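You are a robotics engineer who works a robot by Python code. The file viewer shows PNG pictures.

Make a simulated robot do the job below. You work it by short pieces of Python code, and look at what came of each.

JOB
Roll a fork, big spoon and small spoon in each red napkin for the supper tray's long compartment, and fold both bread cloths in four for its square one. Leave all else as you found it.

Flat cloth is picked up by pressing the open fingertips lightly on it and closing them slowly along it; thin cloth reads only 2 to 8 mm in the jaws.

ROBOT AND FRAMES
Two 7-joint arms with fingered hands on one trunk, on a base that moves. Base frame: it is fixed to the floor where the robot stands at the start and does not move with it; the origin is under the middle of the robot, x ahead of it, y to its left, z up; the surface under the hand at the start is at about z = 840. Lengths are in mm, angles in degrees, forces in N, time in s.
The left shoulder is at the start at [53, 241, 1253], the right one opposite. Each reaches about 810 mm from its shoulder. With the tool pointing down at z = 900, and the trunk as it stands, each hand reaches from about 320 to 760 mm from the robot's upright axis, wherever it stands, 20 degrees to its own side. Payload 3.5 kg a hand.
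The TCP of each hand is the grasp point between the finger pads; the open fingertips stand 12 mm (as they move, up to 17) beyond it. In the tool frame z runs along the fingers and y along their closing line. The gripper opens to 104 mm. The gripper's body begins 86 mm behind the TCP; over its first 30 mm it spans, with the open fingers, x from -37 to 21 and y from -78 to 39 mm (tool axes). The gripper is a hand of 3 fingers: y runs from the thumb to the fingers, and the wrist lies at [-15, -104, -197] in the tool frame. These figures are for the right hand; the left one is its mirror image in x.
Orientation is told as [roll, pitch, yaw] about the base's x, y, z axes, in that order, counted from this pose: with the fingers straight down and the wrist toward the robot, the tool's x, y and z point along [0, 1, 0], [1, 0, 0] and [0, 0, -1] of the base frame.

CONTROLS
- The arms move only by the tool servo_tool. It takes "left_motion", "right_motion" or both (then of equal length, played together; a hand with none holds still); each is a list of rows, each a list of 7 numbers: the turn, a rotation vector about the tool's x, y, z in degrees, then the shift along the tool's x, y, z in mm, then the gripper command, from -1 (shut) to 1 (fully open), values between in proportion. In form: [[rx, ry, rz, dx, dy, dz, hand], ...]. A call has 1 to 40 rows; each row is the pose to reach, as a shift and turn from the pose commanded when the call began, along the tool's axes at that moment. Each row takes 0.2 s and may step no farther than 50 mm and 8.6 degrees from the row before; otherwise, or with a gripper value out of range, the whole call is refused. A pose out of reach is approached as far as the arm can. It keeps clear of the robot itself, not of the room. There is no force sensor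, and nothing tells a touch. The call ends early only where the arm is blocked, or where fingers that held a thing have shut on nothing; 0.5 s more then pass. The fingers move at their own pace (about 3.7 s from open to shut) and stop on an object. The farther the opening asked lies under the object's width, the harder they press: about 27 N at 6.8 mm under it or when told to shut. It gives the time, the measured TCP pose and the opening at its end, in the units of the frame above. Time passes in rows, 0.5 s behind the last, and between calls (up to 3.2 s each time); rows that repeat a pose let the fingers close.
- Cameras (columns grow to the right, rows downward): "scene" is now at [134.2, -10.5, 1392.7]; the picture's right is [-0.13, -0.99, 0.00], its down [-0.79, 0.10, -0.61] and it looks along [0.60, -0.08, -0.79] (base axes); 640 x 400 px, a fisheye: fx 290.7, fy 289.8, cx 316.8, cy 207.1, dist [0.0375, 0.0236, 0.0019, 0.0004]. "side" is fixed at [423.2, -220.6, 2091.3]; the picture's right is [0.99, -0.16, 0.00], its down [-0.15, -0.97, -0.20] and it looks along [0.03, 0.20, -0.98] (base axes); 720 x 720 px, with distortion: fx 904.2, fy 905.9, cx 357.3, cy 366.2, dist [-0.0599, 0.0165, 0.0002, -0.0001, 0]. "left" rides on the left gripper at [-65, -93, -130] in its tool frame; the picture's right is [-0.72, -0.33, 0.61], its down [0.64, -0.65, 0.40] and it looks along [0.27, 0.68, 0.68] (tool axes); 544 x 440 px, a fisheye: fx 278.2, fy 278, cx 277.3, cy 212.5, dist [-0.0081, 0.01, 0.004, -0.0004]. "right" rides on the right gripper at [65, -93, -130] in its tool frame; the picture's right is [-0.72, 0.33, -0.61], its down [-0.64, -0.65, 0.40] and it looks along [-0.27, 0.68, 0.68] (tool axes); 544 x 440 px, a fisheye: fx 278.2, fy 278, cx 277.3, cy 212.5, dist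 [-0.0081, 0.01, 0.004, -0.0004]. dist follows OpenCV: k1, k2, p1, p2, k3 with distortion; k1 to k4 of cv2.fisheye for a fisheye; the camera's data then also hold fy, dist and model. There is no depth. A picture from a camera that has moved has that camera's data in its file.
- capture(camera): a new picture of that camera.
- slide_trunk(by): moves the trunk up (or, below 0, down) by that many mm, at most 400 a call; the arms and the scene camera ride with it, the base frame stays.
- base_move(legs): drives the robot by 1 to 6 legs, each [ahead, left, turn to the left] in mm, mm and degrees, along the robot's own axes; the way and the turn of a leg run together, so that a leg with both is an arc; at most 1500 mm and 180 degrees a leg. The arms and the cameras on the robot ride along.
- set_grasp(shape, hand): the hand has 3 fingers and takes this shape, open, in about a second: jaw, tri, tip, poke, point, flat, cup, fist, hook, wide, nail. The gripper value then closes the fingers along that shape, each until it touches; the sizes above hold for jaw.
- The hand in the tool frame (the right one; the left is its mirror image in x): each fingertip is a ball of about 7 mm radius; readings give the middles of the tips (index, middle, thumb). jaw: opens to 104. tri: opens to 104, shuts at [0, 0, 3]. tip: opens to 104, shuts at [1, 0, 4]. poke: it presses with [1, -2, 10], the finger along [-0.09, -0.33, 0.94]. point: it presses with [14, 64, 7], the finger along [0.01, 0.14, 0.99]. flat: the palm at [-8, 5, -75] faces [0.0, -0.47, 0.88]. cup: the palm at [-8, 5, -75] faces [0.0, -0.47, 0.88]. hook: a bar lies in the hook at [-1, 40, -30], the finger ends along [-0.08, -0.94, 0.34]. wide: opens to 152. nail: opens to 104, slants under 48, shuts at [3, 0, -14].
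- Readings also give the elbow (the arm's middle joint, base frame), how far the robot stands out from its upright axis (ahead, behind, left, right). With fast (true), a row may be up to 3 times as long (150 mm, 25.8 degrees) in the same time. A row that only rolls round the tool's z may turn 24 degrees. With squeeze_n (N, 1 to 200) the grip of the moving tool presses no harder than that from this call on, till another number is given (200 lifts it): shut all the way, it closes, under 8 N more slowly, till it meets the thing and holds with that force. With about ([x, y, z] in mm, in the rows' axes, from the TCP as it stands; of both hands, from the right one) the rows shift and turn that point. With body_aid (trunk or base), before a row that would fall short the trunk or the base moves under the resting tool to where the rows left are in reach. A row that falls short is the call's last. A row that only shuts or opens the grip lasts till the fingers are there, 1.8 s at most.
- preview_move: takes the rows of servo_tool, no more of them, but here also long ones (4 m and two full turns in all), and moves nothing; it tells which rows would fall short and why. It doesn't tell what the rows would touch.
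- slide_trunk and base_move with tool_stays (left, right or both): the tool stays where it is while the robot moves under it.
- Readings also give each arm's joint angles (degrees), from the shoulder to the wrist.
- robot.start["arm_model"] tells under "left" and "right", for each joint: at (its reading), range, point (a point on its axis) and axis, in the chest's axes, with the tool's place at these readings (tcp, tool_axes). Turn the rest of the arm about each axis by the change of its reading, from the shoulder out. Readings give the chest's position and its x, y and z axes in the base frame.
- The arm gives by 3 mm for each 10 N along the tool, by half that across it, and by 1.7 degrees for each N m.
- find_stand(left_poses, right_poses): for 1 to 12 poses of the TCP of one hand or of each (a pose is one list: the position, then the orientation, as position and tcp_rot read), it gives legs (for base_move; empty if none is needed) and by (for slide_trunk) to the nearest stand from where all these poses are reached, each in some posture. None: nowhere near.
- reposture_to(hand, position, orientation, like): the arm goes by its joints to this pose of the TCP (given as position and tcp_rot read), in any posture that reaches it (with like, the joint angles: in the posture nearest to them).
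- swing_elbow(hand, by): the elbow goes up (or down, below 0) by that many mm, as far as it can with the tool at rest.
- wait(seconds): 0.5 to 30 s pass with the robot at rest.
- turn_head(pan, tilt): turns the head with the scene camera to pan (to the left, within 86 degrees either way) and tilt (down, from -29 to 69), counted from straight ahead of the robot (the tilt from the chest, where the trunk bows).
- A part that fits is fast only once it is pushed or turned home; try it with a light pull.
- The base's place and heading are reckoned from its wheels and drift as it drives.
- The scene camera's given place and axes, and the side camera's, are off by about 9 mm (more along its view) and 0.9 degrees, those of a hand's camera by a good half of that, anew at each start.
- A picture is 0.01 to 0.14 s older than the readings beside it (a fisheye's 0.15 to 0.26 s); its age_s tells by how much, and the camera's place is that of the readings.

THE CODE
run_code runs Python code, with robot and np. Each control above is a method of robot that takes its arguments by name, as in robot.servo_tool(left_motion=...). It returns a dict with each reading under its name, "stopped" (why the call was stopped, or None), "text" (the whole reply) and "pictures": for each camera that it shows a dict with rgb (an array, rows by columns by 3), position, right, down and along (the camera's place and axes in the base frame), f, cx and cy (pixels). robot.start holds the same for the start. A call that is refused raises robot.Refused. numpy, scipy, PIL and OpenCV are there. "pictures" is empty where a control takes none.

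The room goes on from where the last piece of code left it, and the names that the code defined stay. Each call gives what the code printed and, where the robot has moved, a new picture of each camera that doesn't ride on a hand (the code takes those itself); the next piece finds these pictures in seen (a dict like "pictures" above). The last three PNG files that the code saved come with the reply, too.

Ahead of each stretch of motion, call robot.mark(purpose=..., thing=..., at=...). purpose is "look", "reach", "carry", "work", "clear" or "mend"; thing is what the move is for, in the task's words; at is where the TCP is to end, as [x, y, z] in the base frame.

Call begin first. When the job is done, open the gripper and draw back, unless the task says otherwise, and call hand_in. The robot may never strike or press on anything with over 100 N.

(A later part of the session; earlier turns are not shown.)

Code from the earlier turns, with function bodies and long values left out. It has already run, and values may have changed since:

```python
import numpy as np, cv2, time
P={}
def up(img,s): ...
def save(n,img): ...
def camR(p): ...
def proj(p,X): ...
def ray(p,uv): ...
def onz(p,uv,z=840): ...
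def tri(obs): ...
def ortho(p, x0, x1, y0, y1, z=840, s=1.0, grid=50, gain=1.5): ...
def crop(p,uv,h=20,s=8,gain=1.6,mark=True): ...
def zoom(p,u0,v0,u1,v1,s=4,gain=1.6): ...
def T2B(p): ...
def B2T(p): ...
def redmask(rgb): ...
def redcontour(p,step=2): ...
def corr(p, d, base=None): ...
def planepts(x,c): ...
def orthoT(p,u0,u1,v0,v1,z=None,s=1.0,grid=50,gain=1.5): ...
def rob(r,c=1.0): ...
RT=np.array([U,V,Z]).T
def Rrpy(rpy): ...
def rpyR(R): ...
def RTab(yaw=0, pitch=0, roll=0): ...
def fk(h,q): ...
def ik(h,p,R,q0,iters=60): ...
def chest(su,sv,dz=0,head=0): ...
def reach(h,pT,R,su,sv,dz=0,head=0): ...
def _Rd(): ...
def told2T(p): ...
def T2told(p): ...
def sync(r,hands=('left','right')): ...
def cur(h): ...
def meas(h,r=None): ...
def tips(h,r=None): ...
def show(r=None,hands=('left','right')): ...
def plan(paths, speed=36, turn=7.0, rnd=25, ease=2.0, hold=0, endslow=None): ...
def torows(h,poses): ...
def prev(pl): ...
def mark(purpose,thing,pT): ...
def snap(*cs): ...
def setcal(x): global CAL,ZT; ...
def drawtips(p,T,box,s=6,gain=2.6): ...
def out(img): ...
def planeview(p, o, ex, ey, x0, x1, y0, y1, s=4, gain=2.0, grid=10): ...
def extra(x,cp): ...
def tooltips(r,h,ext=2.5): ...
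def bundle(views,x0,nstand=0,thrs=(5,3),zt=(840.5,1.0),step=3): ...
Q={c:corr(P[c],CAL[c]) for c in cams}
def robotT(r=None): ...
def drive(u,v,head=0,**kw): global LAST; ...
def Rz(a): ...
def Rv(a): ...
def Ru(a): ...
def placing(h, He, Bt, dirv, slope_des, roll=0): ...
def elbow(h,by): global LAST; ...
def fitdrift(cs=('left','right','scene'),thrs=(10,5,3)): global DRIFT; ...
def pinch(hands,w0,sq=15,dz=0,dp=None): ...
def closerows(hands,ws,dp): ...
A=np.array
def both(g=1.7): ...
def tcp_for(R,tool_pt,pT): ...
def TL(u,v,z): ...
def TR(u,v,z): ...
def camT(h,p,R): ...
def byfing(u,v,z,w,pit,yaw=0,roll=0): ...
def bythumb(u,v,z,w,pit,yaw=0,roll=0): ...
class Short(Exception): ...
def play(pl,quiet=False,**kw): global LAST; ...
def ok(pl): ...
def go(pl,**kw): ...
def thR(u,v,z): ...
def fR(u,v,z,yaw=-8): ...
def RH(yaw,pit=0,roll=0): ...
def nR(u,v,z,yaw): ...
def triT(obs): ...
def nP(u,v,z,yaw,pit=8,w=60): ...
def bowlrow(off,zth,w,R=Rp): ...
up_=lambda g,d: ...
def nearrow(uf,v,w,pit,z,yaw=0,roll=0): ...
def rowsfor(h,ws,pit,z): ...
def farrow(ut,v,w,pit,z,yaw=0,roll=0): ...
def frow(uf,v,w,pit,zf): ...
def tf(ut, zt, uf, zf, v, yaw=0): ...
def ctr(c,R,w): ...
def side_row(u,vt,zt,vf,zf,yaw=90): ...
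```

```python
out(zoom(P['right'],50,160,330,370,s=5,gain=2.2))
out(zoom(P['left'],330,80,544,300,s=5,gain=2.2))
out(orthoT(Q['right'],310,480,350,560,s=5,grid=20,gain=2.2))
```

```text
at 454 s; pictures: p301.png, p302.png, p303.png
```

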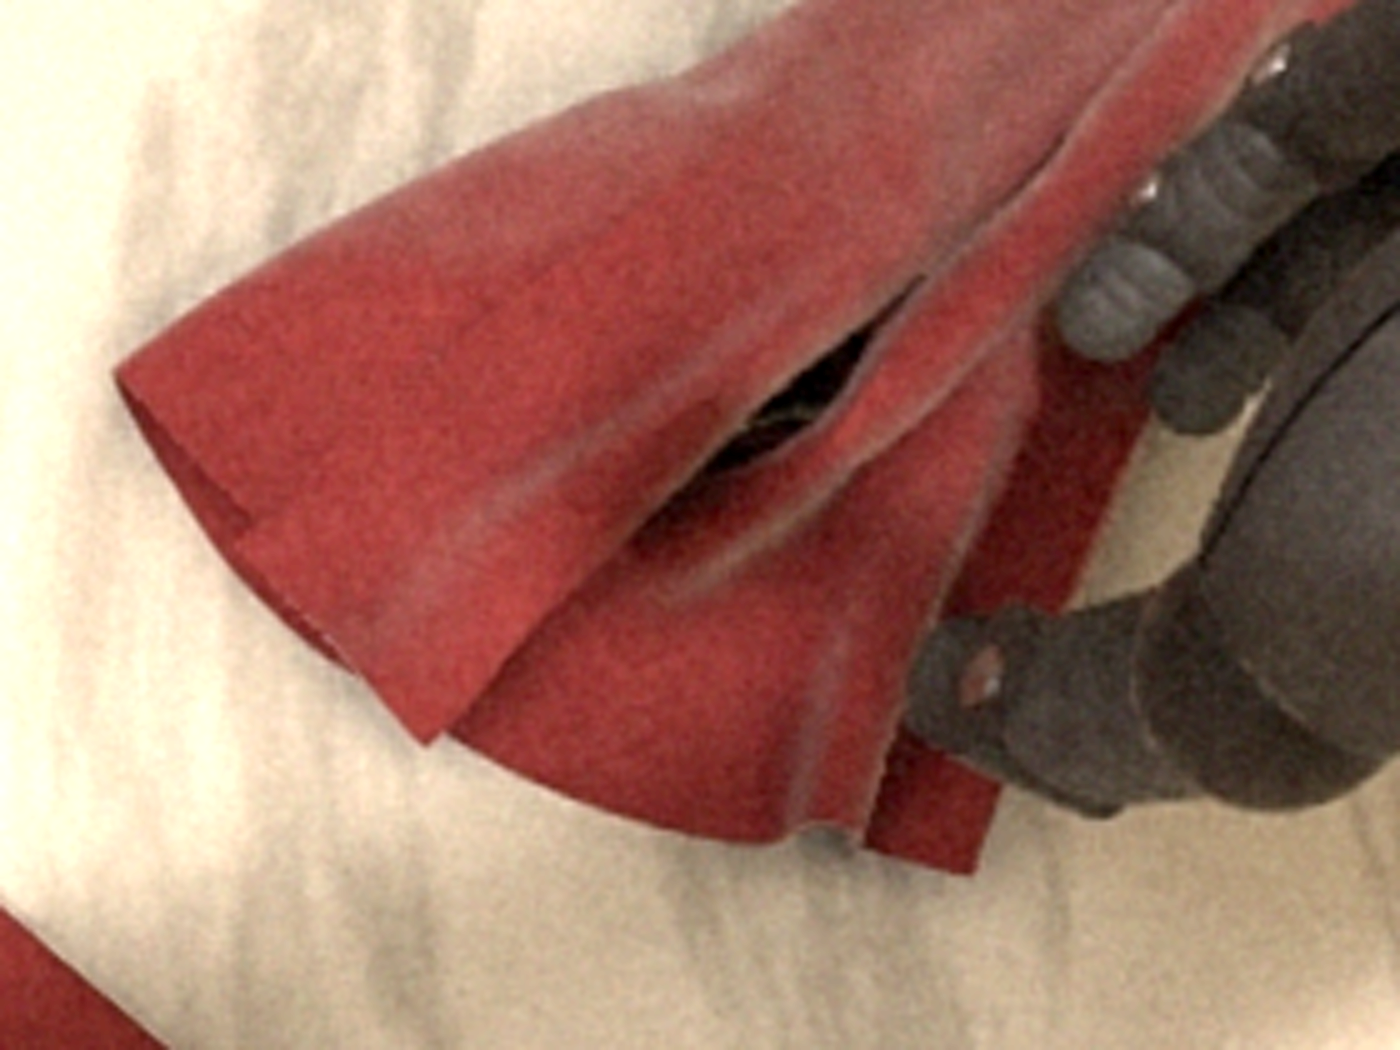

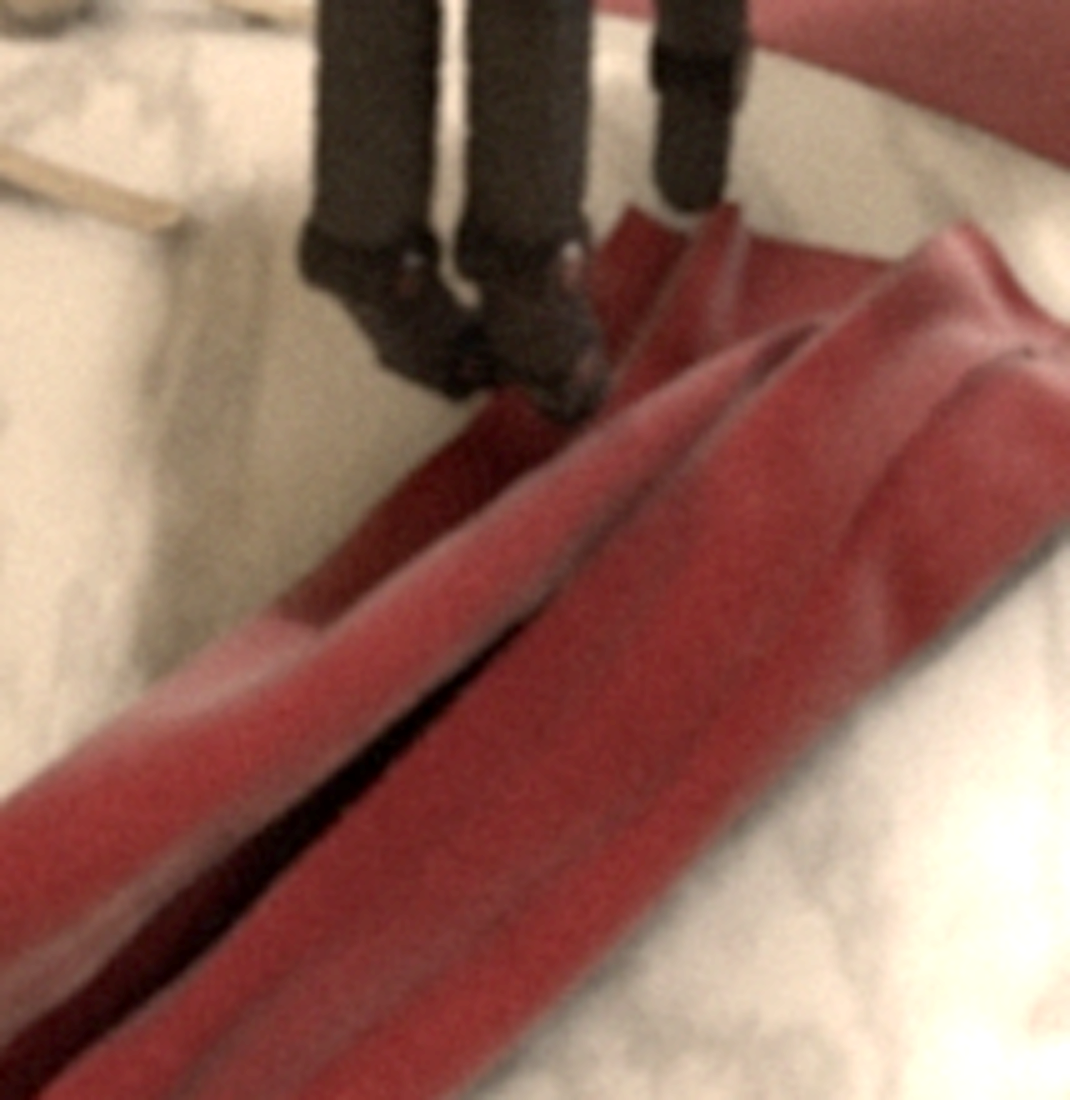

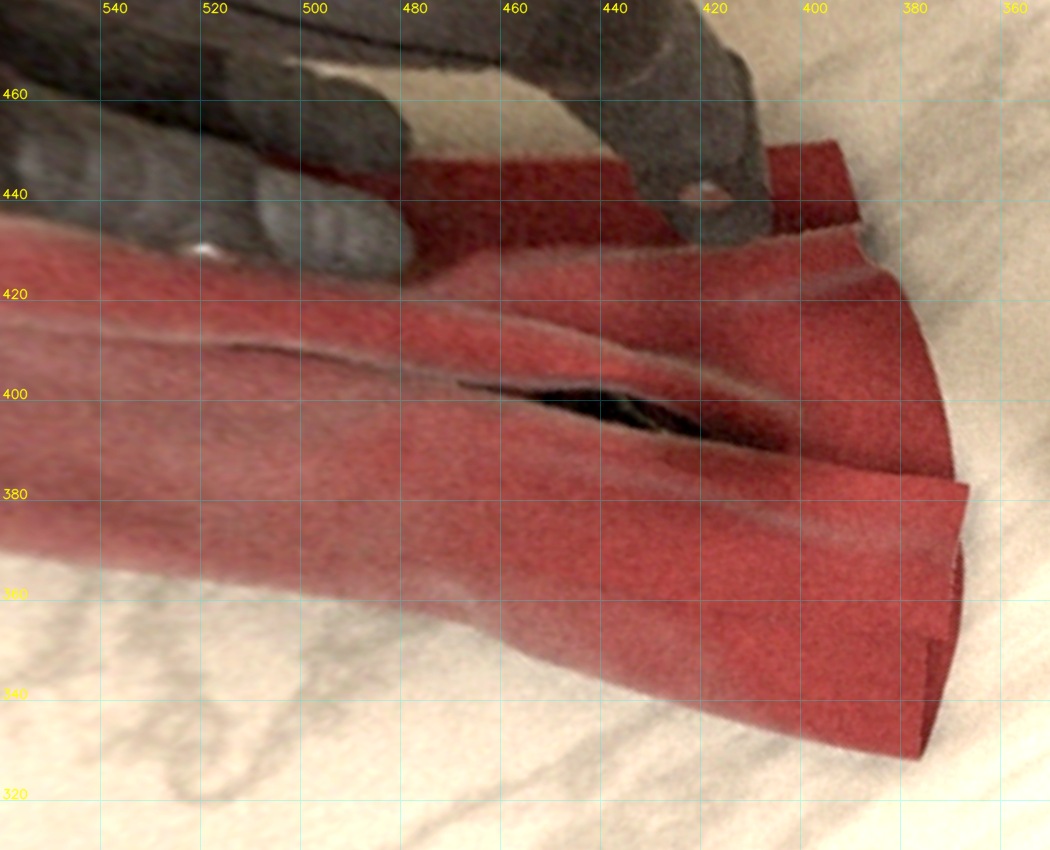

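```python
def triP(obs):
    X,e=tri([(Q[c],uv) for c,uv in obs]); return B2T(X).round(1),e
print('corner',triP([('left',(455.6,121.4)),('right',(244.6,334.6))]))
print('crest near',triP([('left',(477.5,121)),('right',(212,325.5))]))
print('crest far',triP([('left',(474,121)),('right',(222,326.5))]))
print('inner hem corner',triP([('left',(522,125)),('right',(135.5,308.5))]))
out(zoom(P['right'],180,280,270,350,s=12,gain=2.6))
out(zoom(P['left'],440,105,510,165,s=14,gain=2.6))
```

```text
corner (array([448.2, 390.6, 847.1]), [0.9, 0.9])
crest near (array([425. , 382.8, 850.6]), [0.2, 0.2])
crest far (array([429.2, 385.2, 851.6]), [1.5, 1.5])
inner hem corner (array([382. , 364.6, 850.8]), [0.5, 0.5])
at 454 s; pictures: p304.png, p305.png
```

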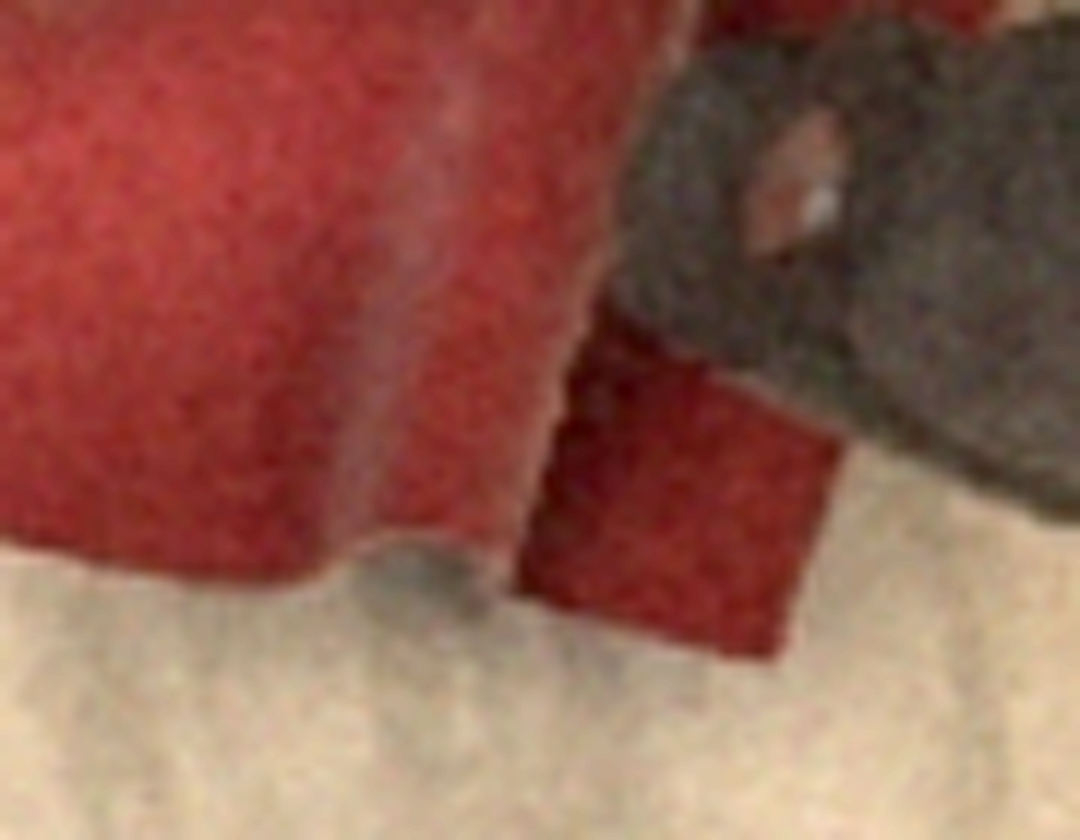

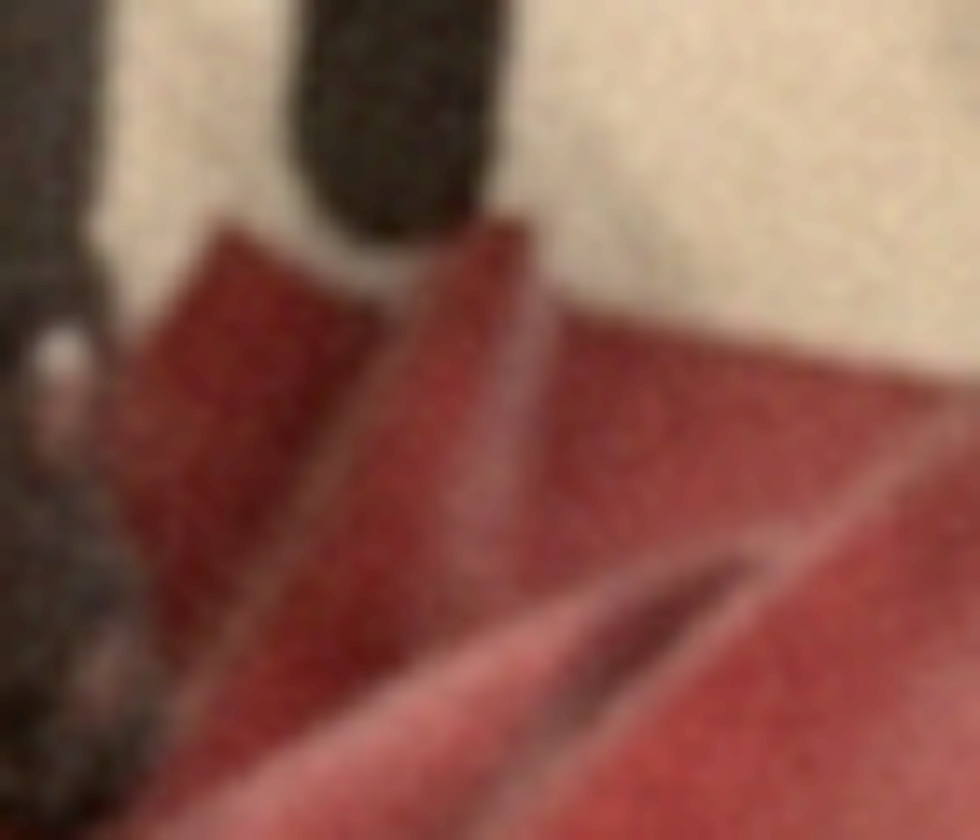

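```python
u_=439; vf=454
r0=side_row(u_,402,857,vf,858.2); r1=side_row(u_,402,848.3,vf,849.5)
print(r1[0],r1[2])
mark('mend','first red napkin, far flap',r1[0])
go(plan({'right':[r0,r1]},speed=[14,5],hold=1),squeeze_n=27)
print(tips('right').round(1))
rows=[]
vts=np.arange(402+3.6,vf-14.6-3,3.6)
for i,vt in enumerate(vts):
    f_=i/(len(vts)-1)
    rows+= [side_row(u_,vt,848.3+0.3*f_,vf,849.5-0.5*f_)]*2
play({'right':rows[:14]})
print(tips('right').round(1))
snap('left','right','scene'); both(2.0)
```

```text
[439.         428.15260827 852.45942353] 37.413844310913994
7 rows: every row is in reach
right T [439.  428.1 853.4] err [ 0.  -0.1  0.9] rot err 0.2 w 38.4 tips [[6.6, 26.0, 4.4], [-10.5, 25.0, 4.9], [-0.4, -26.7, 3.2]] q [70, 7, -88, 55, 103, -49, -56] elbow [ 262.  130. 1126.]
t 455.4
[[432.4 454.2 850. ]
 [449.5 453.3 849.4]
 [439.4 401.5 849.2]]
right T [438.9 440.6 852.2] err [-0.1 -0.1 -0.2] rot err 0.2 w 6.8 tips [[6.8, 9.2, 3.2], [-11.4, 11.0, 2.8], [1.0, -7.2, 1.5]] q [70, 5, -87, 53, 103, -48, -57] elbow [ 261.  140. 1123.]
t 458.7
[[432.1 449.9 849.5]
 [450.3 451.7 850. ]
 [437.9 433.5 850.3]]
at 459 s; pictures: scene, side, p306.png
```

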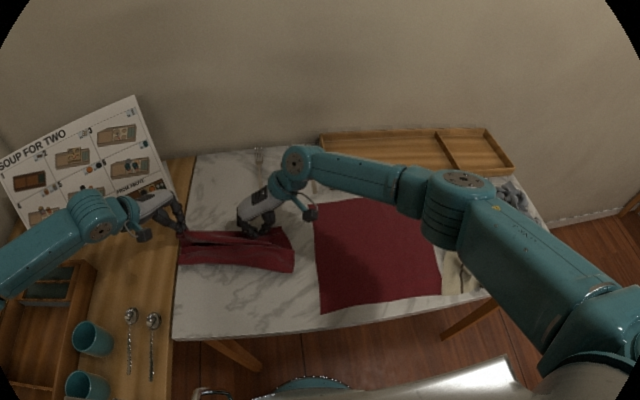

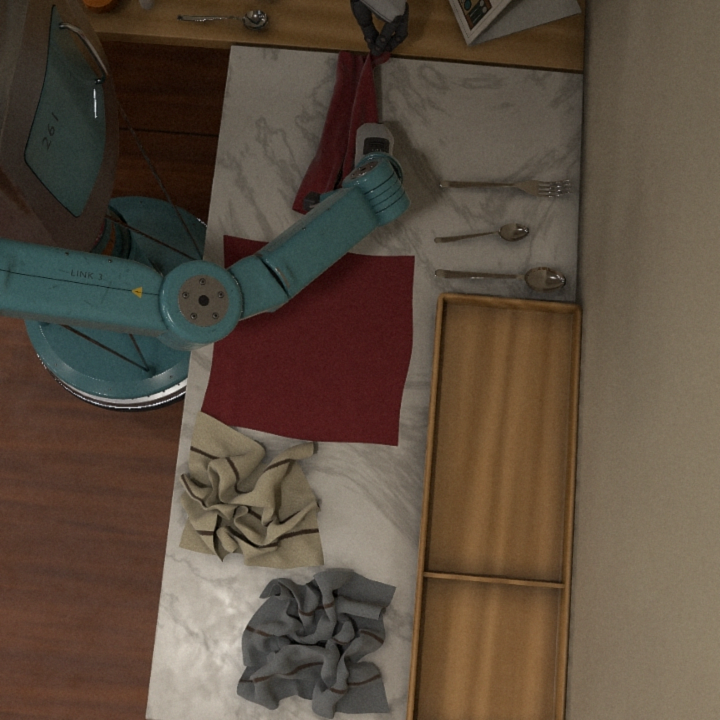

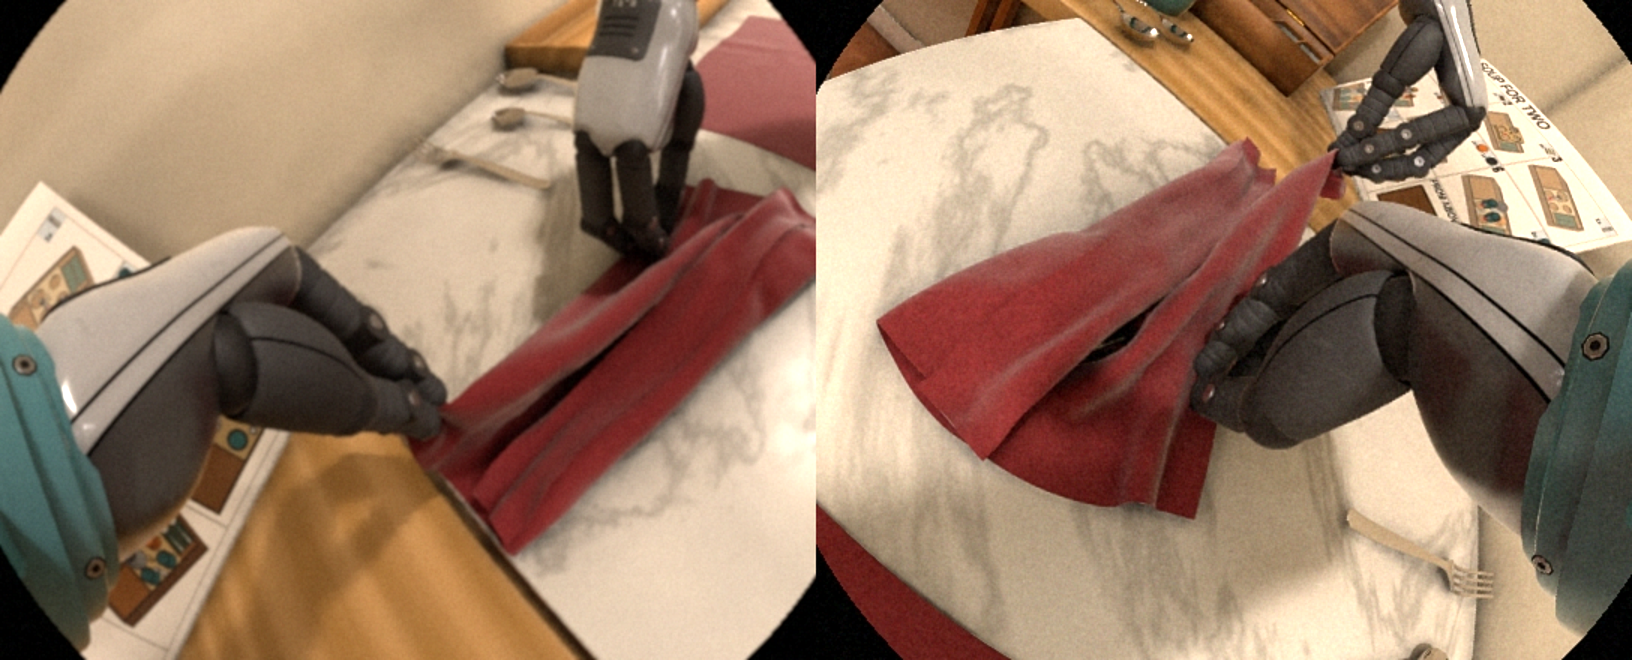

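```python
pR,RR,wR=cur('right'); pL,RL,wL=cur('left')
mark('work','first red napkin, far flap',(355,608,902))
pl=plan({'right':[(pR+A([0,0,14]),RR,16),((445,405,895),RTab(55,0,0),30),((440,385,905),RTab(15,0,8),40)],
         'left':[((425,612,916),RL,0),((392,610,921),RL,0),((355,608,902),RL,0)]},speed=[8,14,14],turn=8)
go(pl,squeeze_n=27)
snap('left','right','scene','side'); both(2.0)
out(orthoT(Q['scene'],260,560,300,700,s=2.5,grid=50))
```

```text
14 rows: every row is in reach
right T [440.  384.9 905. ] err [ 0.  -0.1  0. ] rot err 0.3 w 40.6 tips [[6.2, 26.7, 4.1], [-10.3, 27.7, 4.5], [-0.1, -26.8, 1.9]] q [73, 22, -92, 97, 33, -61, 76] elbow [ 256.   54. 1140.]
left T [354.  607.4 900.9] err [-1.  -0.6 -1.1] rot err 0.5 w 0.0 tips [[-5.9, 1.6, 4.1], [6.4, 6.4, 6.1], [3.2, -5.0, 3.8]] q [45, 69, -68, 125, 34, -45, 57] elbow [  81.  891. 1156.]
t 462.1
at 462 s; pictures: scene, side, p307.png, p308.png
```

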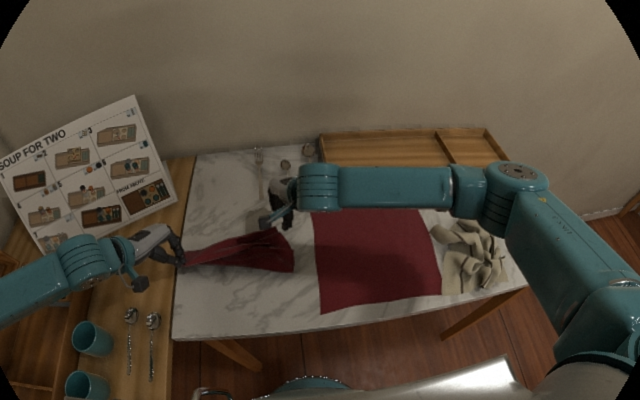

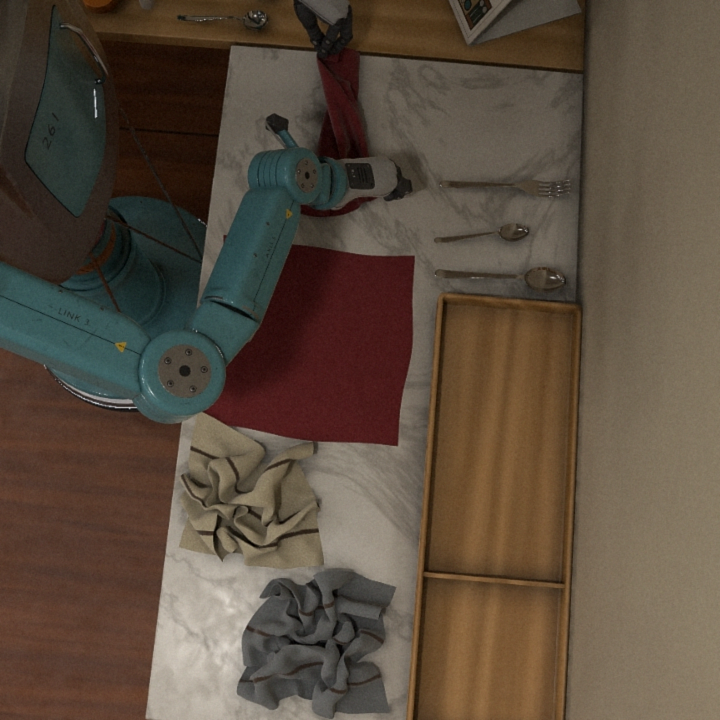

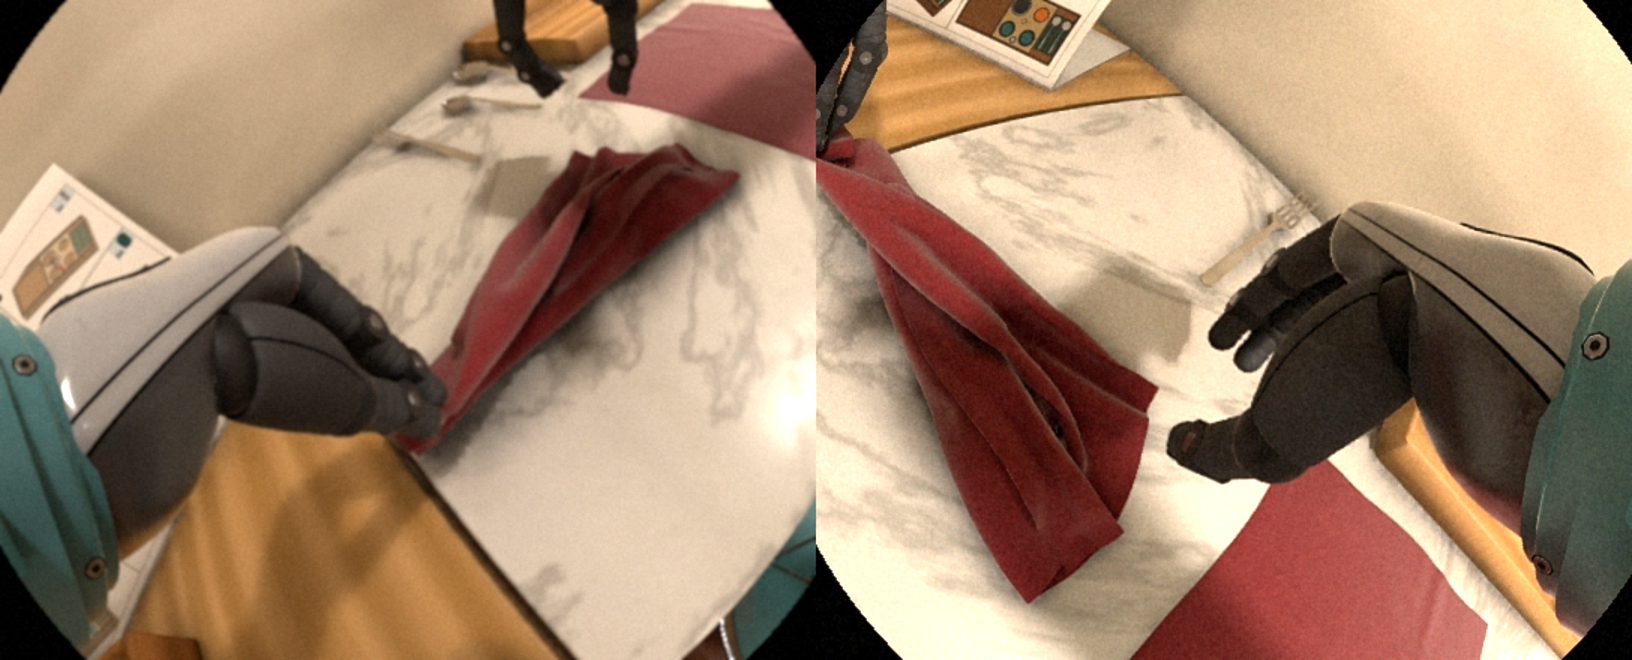

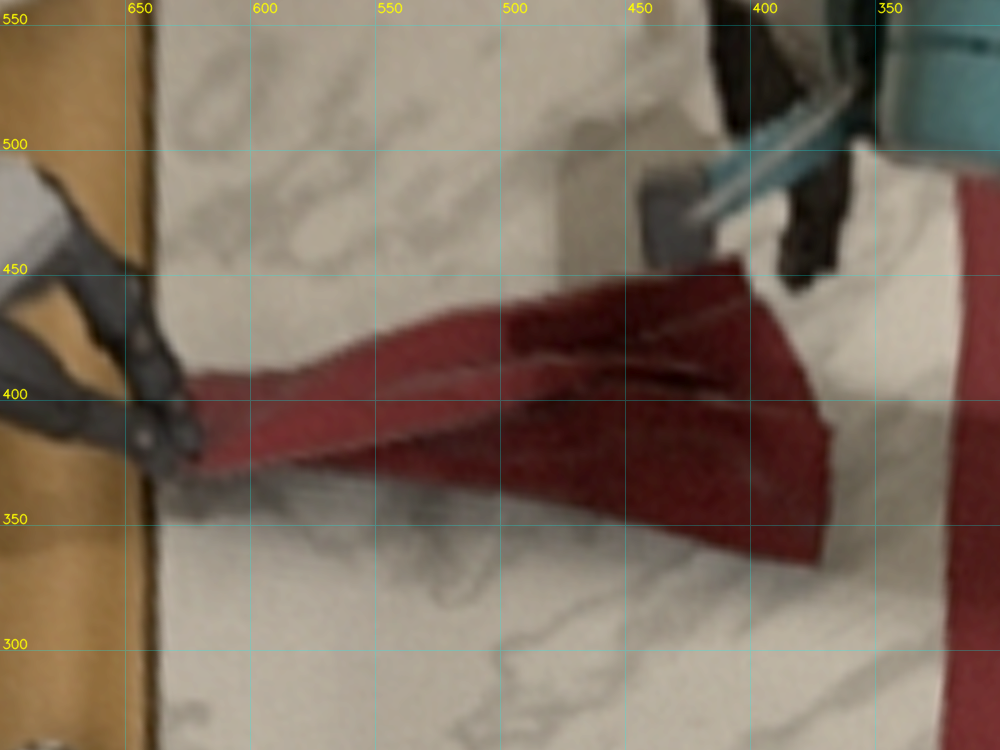

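```python
out(zoom(P['right'],0,80,260,410,s=4,gain=2.6))
out(zoom(P['left'],250,85,510,310,s=5,gain=2.6))
out(orthoT(Q['side'],310,480,350,660,s=4,grid=20,gain=2.4))
```

```text
at 462 s; pictures: p309.png, p310.png, p311.png
```

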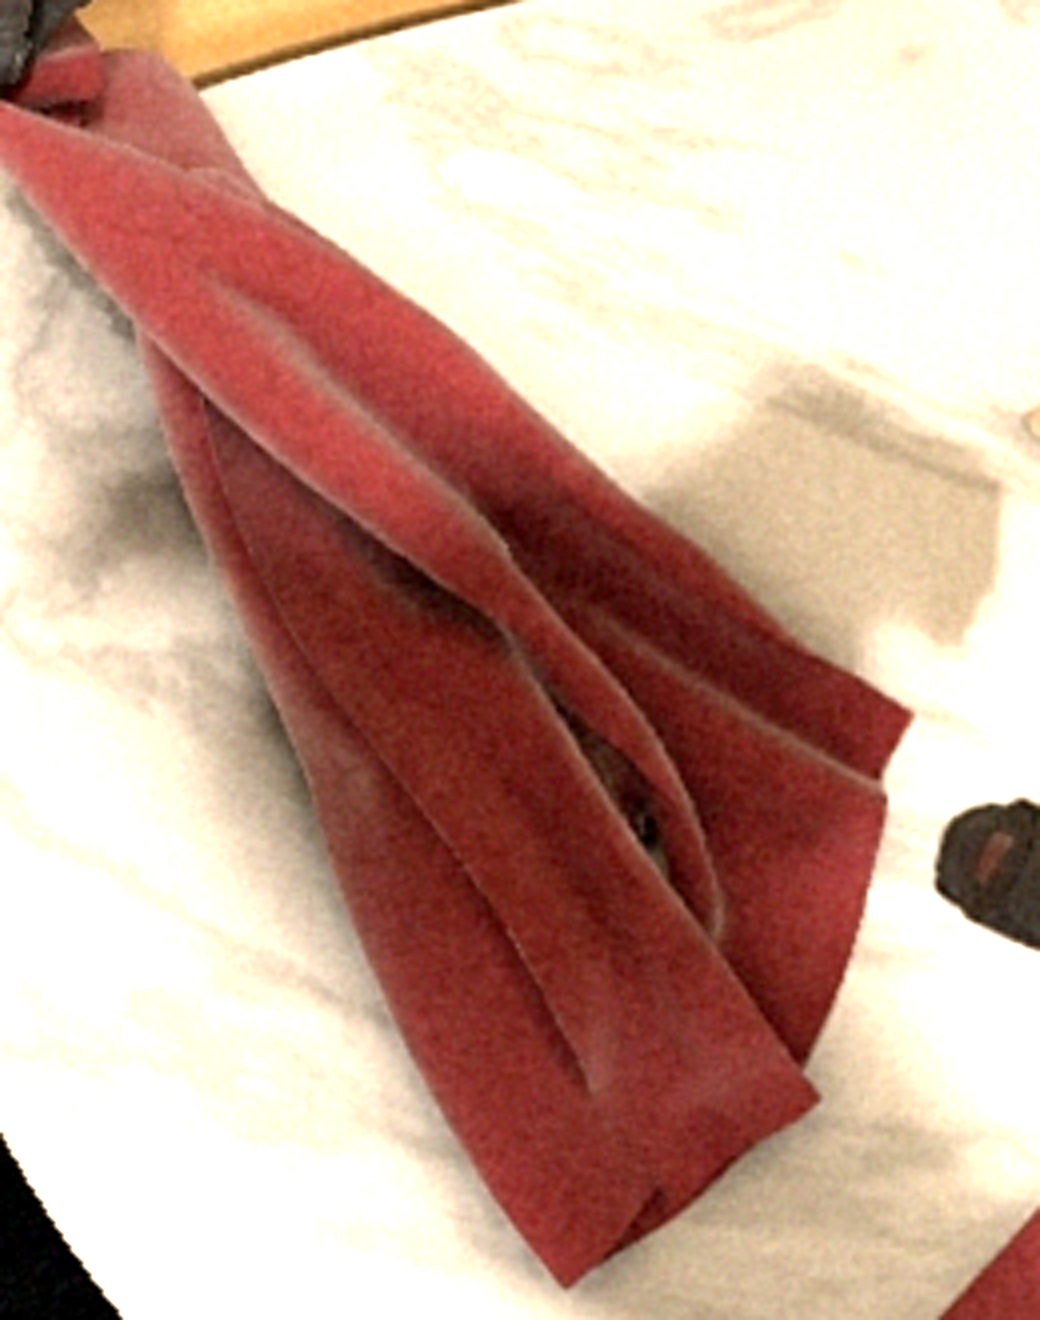

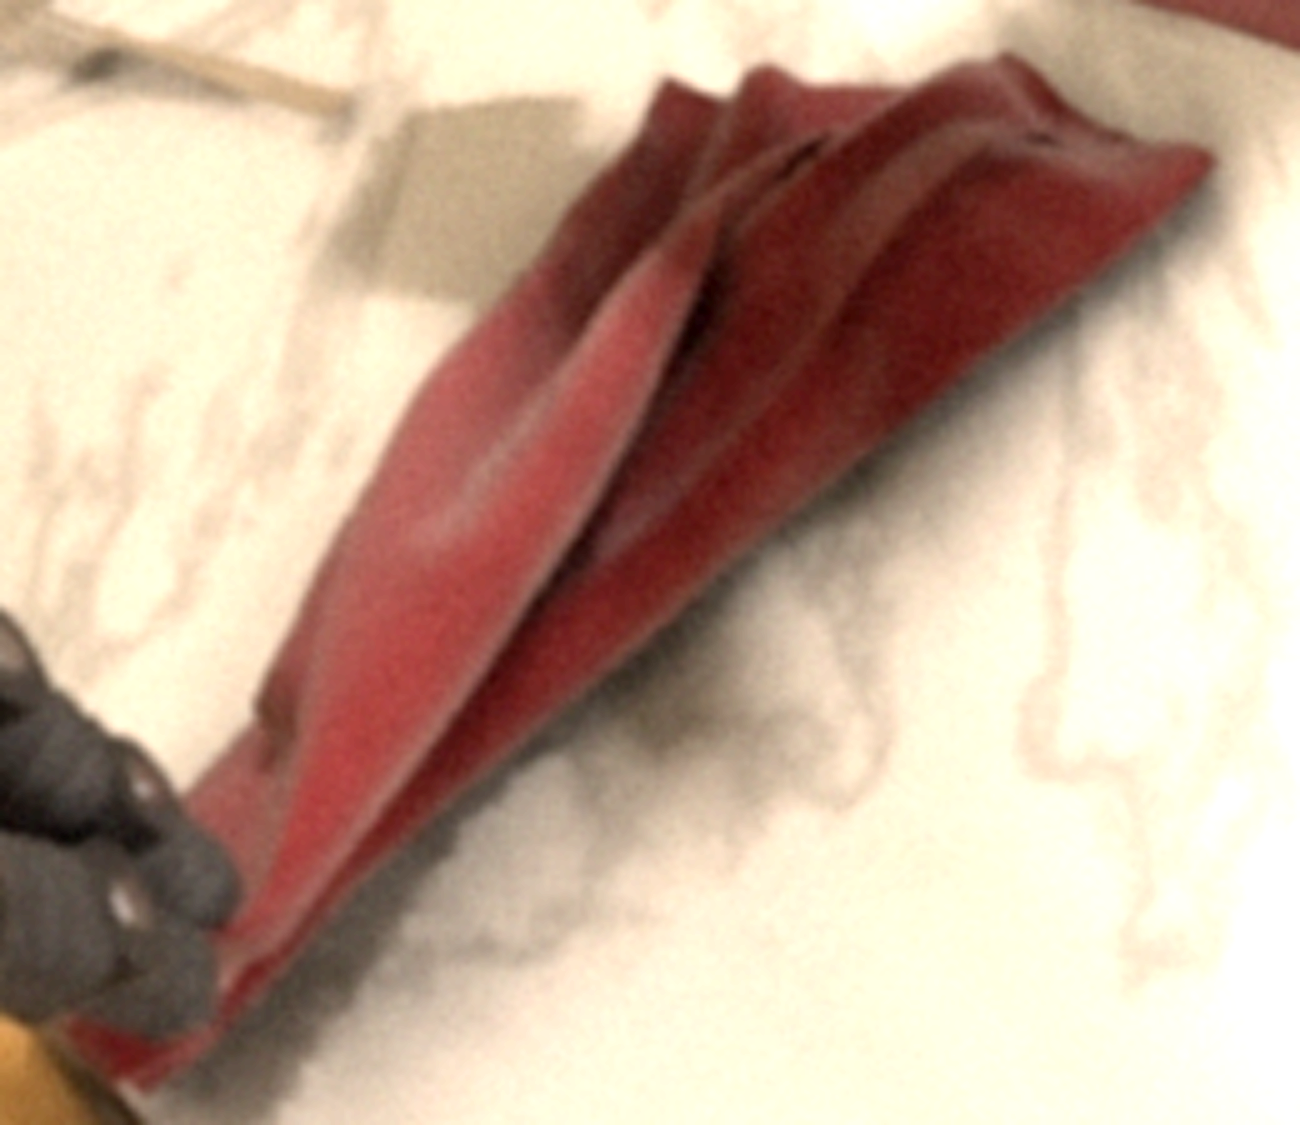

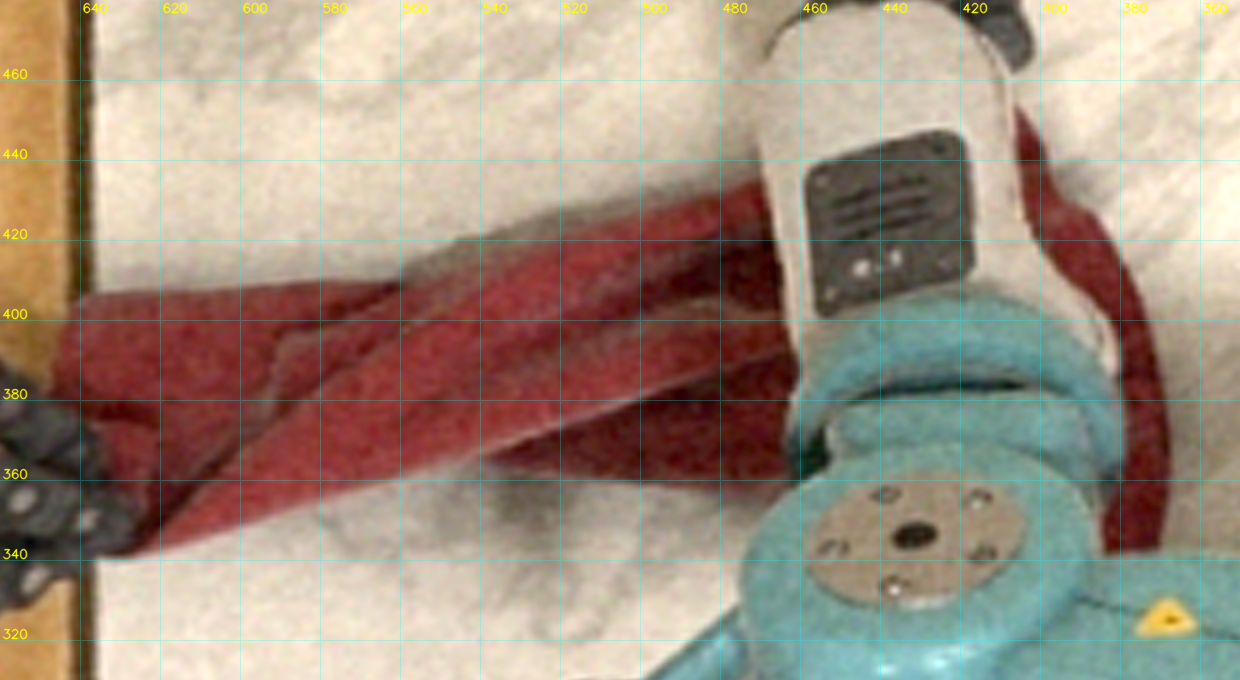

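```python
def rmask(c):
    im=cv2.GaussianBlur(P[c]['rgb'].astype(np.float32),(0,0),0.7)
    r,g,b=im[...,0],im[...,1],im[...,2]
    return (r>1.45*g+2)
def sections(vs,u0,u1,z0=838,z1=910,cs=('side','scene','left','right'),s=5):
    ims=[]
    for v in vs:
        us=np.arange(u0,u1,1/s); zs=np.arange(z1,z0,-1/s); UU,ZZ=np.meshgrid(us,zs)
        X=np.stack([UU,np.full_like(UU,v),ZZ],-1).reshape(-1,3)
        XB=X@RT.T
        acc=np.zeros(UU.shape+(3,),np.float32); cols={'side':(1,0,0),'scene':(0,1,0),'left':(0,0,1),'right':(.6,.6,0)}
        tot=np.zeros(UU.shape)
        img=np.zeros(UU.shape+(3,),np.uint8)
        ms={}
        for c in cs:
            uv=proj(Q[c],XB).reshape(UU.shape+(2,)).astype(np.float32)
            m=cv2.remap(rmask(c).astype(np.float32),uv[...,0],uv[...,1],cv2.INTER_LINEAR)>0.5; ms[c]=m; tot+=m
        img[:]=(tot[...,None]/len(cs))**2*200
        for c in cs:
            e=cv2.morphologyEx(ms[c].astype(np.uint8),cv2.MORPH_GRADIENT,np.ones((2,2),np.uint8))>0
            img[e]=A(cols[c])*255
        for u in range(int(np.ceil(u0/20)*20),u1,20):
            cv2.line(img,(int((u-u0)*s),img.shape[0]-8),(int((u-u0)*s),img.shape[0]),(255,255,255),1); cv2.putText(img,str(u),(int((u-u0)*s)-12,12),0,0.4,(0,255,255),1)
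        for z in range(840,z1,10): cv2.line(img,(0,int((z1-z)*s)),(img.shape[1],int((z1-z)*s)),(60,90,90),1)
        cv2.putText(img,'v=%d'%v,(4,34),0,0.6,(255,255,255),1); ims.append(img)
    rows=[np.hstack(ims[i:i+2]) for i in range(0,len(ims),2)]
    return np.vstack(rows)
print(T2B(A([100,50,0])),A([100,50,0])@RT.T)
for c in ('side','scene','left','right'): print(c,B2T(Q[c]['position']).round(0))
out(sections([420,450,475,500,525,550],340,480))
```

```text
[109.33376424  23.36938161   0.        ] [109.33376424  23.36938161   0.        ]
side [ 462. -111. 2097.]
scene [  65.  361. 1411.]
left [ 245.  588. 1035.]
right [ 332.  399. 1037.]
at 462 s; pictures: p312.png
```

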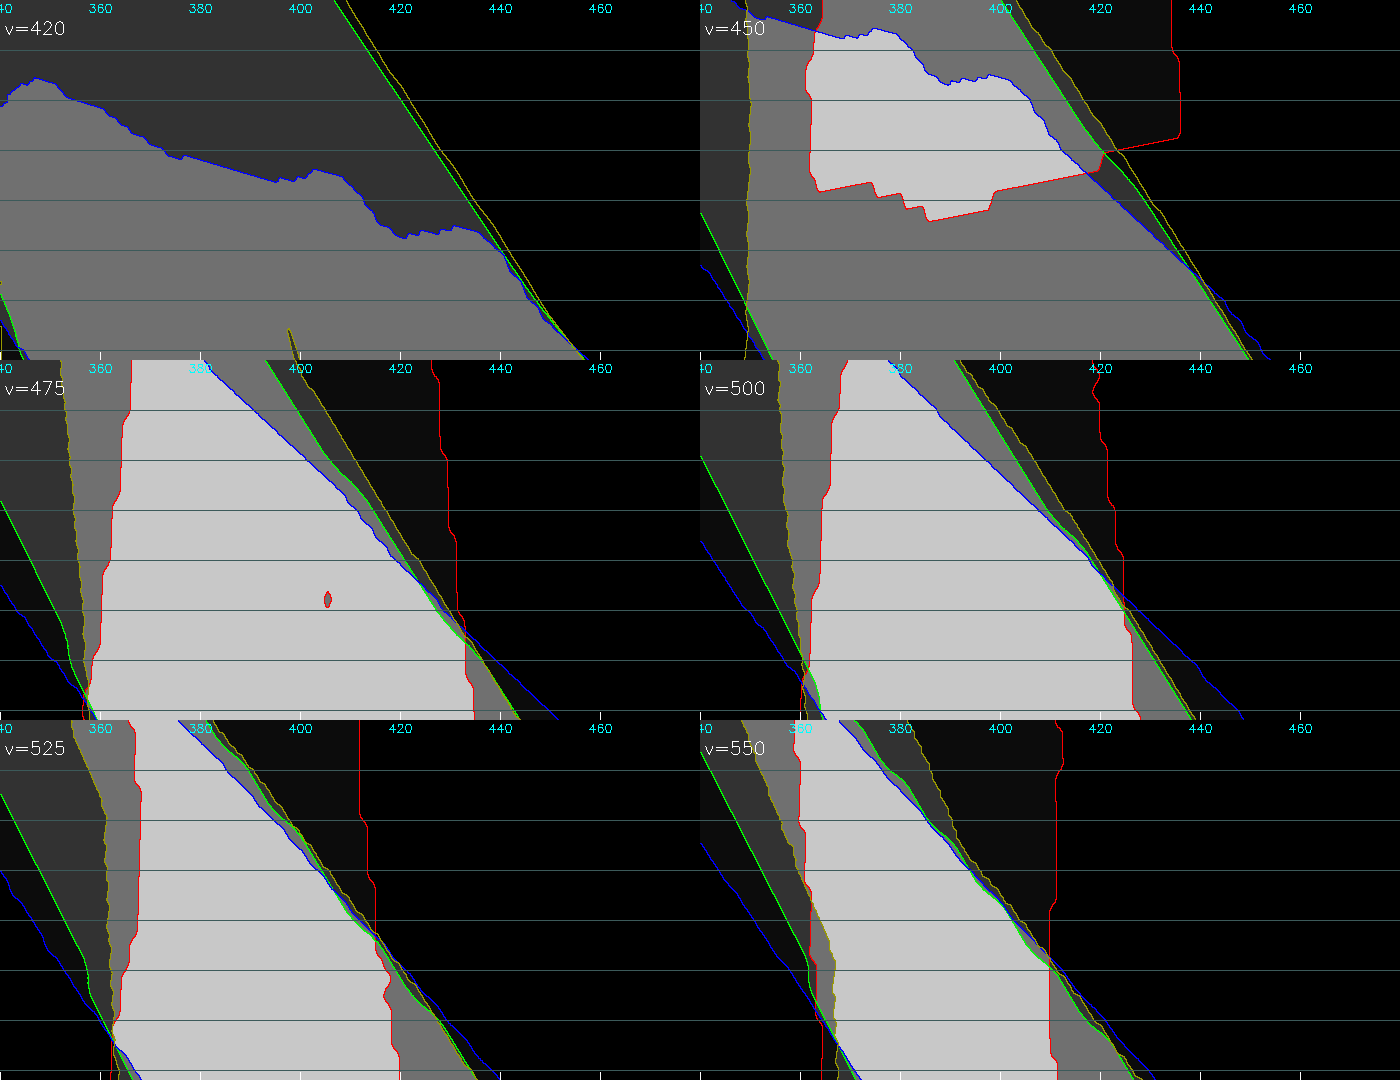

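```python
def tfy(c,yaw,st,zt,sf,zf,roll=0):
    # thumb/finger ball centres at signed distances st,sf from c=(u,v) along the yaw direction
    e=A([np.cos(np.radians(yaw)),np.sin(np.radians(yaw))])
    sep=np.hypot(sf-st,zf-zt); w=max(sep-14.6,0); pit=np.degrees(np.arctan2(zt-zf-0.9,sf-st))
    R=RH(yaw,pit,roll); pf=A([*(A(c)+e*sf),zf])
    return (tcp_for(R,(0,7+w/2,4),pf),R,w)
c0=(434,466); yw=15
ra=tfy(c0,yw,-24,884,17,868); rb=tfy(c0,yw,-22,864,15,848.8)
for r_ in (ra,rb): print(r_[0].round(1),round(r_[2],1))
pl=plan({'right':[ra,rb]},speed=[18,7],turn=7,hold=0)
mark('reach','first red napkin, far flap',rb[0])
go(pl,squeeze_n=27)
print(tips('right').round(1))
snap('left','right','scene','side'); both(2.2)
```

```text
[432.1 465.5 879.3] 29.4
[432.1 465.5 859.6] 25.4
10 rows: every row is in reach
right T [431.7 465.3 858.8] err [-0.4 -0.2 -0.8] rot err 0.1 w 27.9 tips [[5.8, 20.4, 3.7], [-11.7, 20.2, 3.7], [-0.2, -21.2, 2.3]] q [73, -10, -90, 50, 58, -69, 50] elbow [ 258.  218. 1142.]
t 464.3
[[447.4 475.4 848. ]
 [451.7 458.5 848.1]
 [411.9 459.8 864.3]]
at 464 s; pictures: scene, side, p313.png
```

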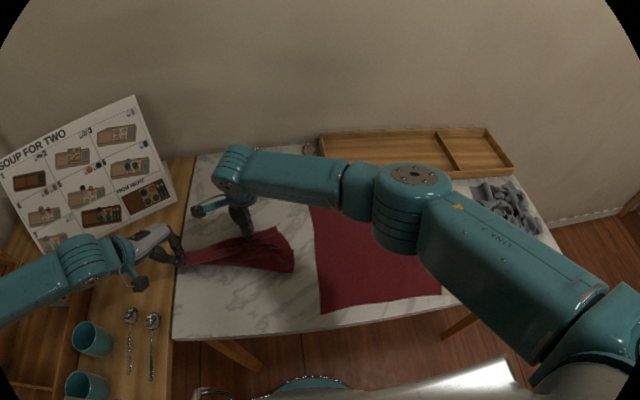

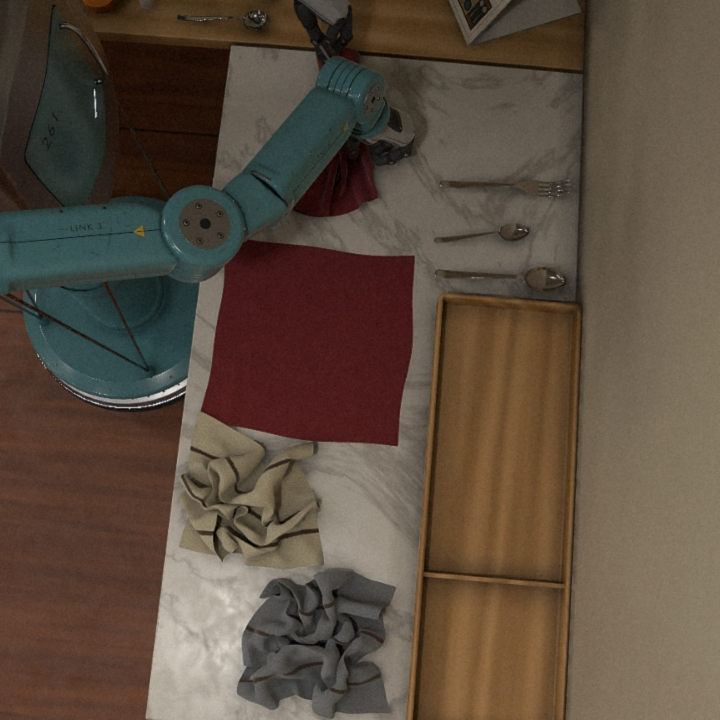

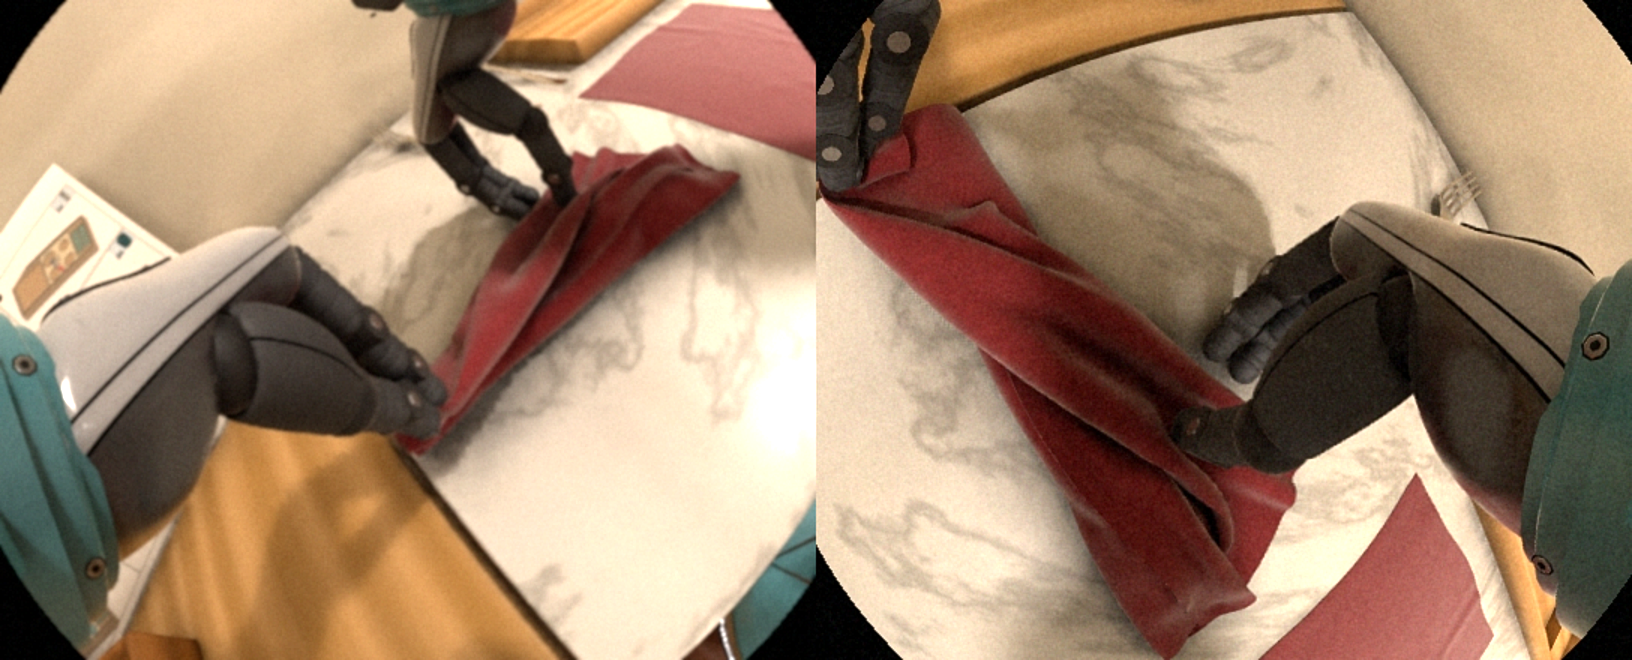

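```python
rows=[]
for sf,st,zt in [(11,-22,862.5),(7,-21.5,860.5),(3.5,-21,858.5),(0,-20.5,857.3),(-3,-20,856.3)]:
    rows+=[tfy(c0,yw,st,zt,sf,849.2)]*2
print([round(r[2],1) for r in rows[::2]])
play({'right':rows},squeeze_n=27)
print(tips('right').round(1))
snap('left','right'); out(np.hstack([zoom(P['left'],290,80,450,220,s=5,gain=2.6),zoom(P['right'],180,190,340,330,s=5,gain=2.6)]))
```

```text
[np.float64(21.0), np.float64(16.1), np.float64(11.6), np.float64(7.4), np.float64(3.8)]
right T [424.  462.7 856.1] err [-0.3 -0.7  0.1] rot err 0.2 w 5.0 tips [[5.5, 7.6, 2.8], [-11.7, 7.9, 2.5], [0.6, -5.0, 1.2]] q [73, -8, -92, 55, 58, -68, 54] elbow [ 261.  206. 1142.]
t 466.8
[[428.6 469.6 850.8]
 [433.4 453.1 851. ]
 [419.  462.  856.7]]
at 467 s; pictures: scene, side, p314.png
```

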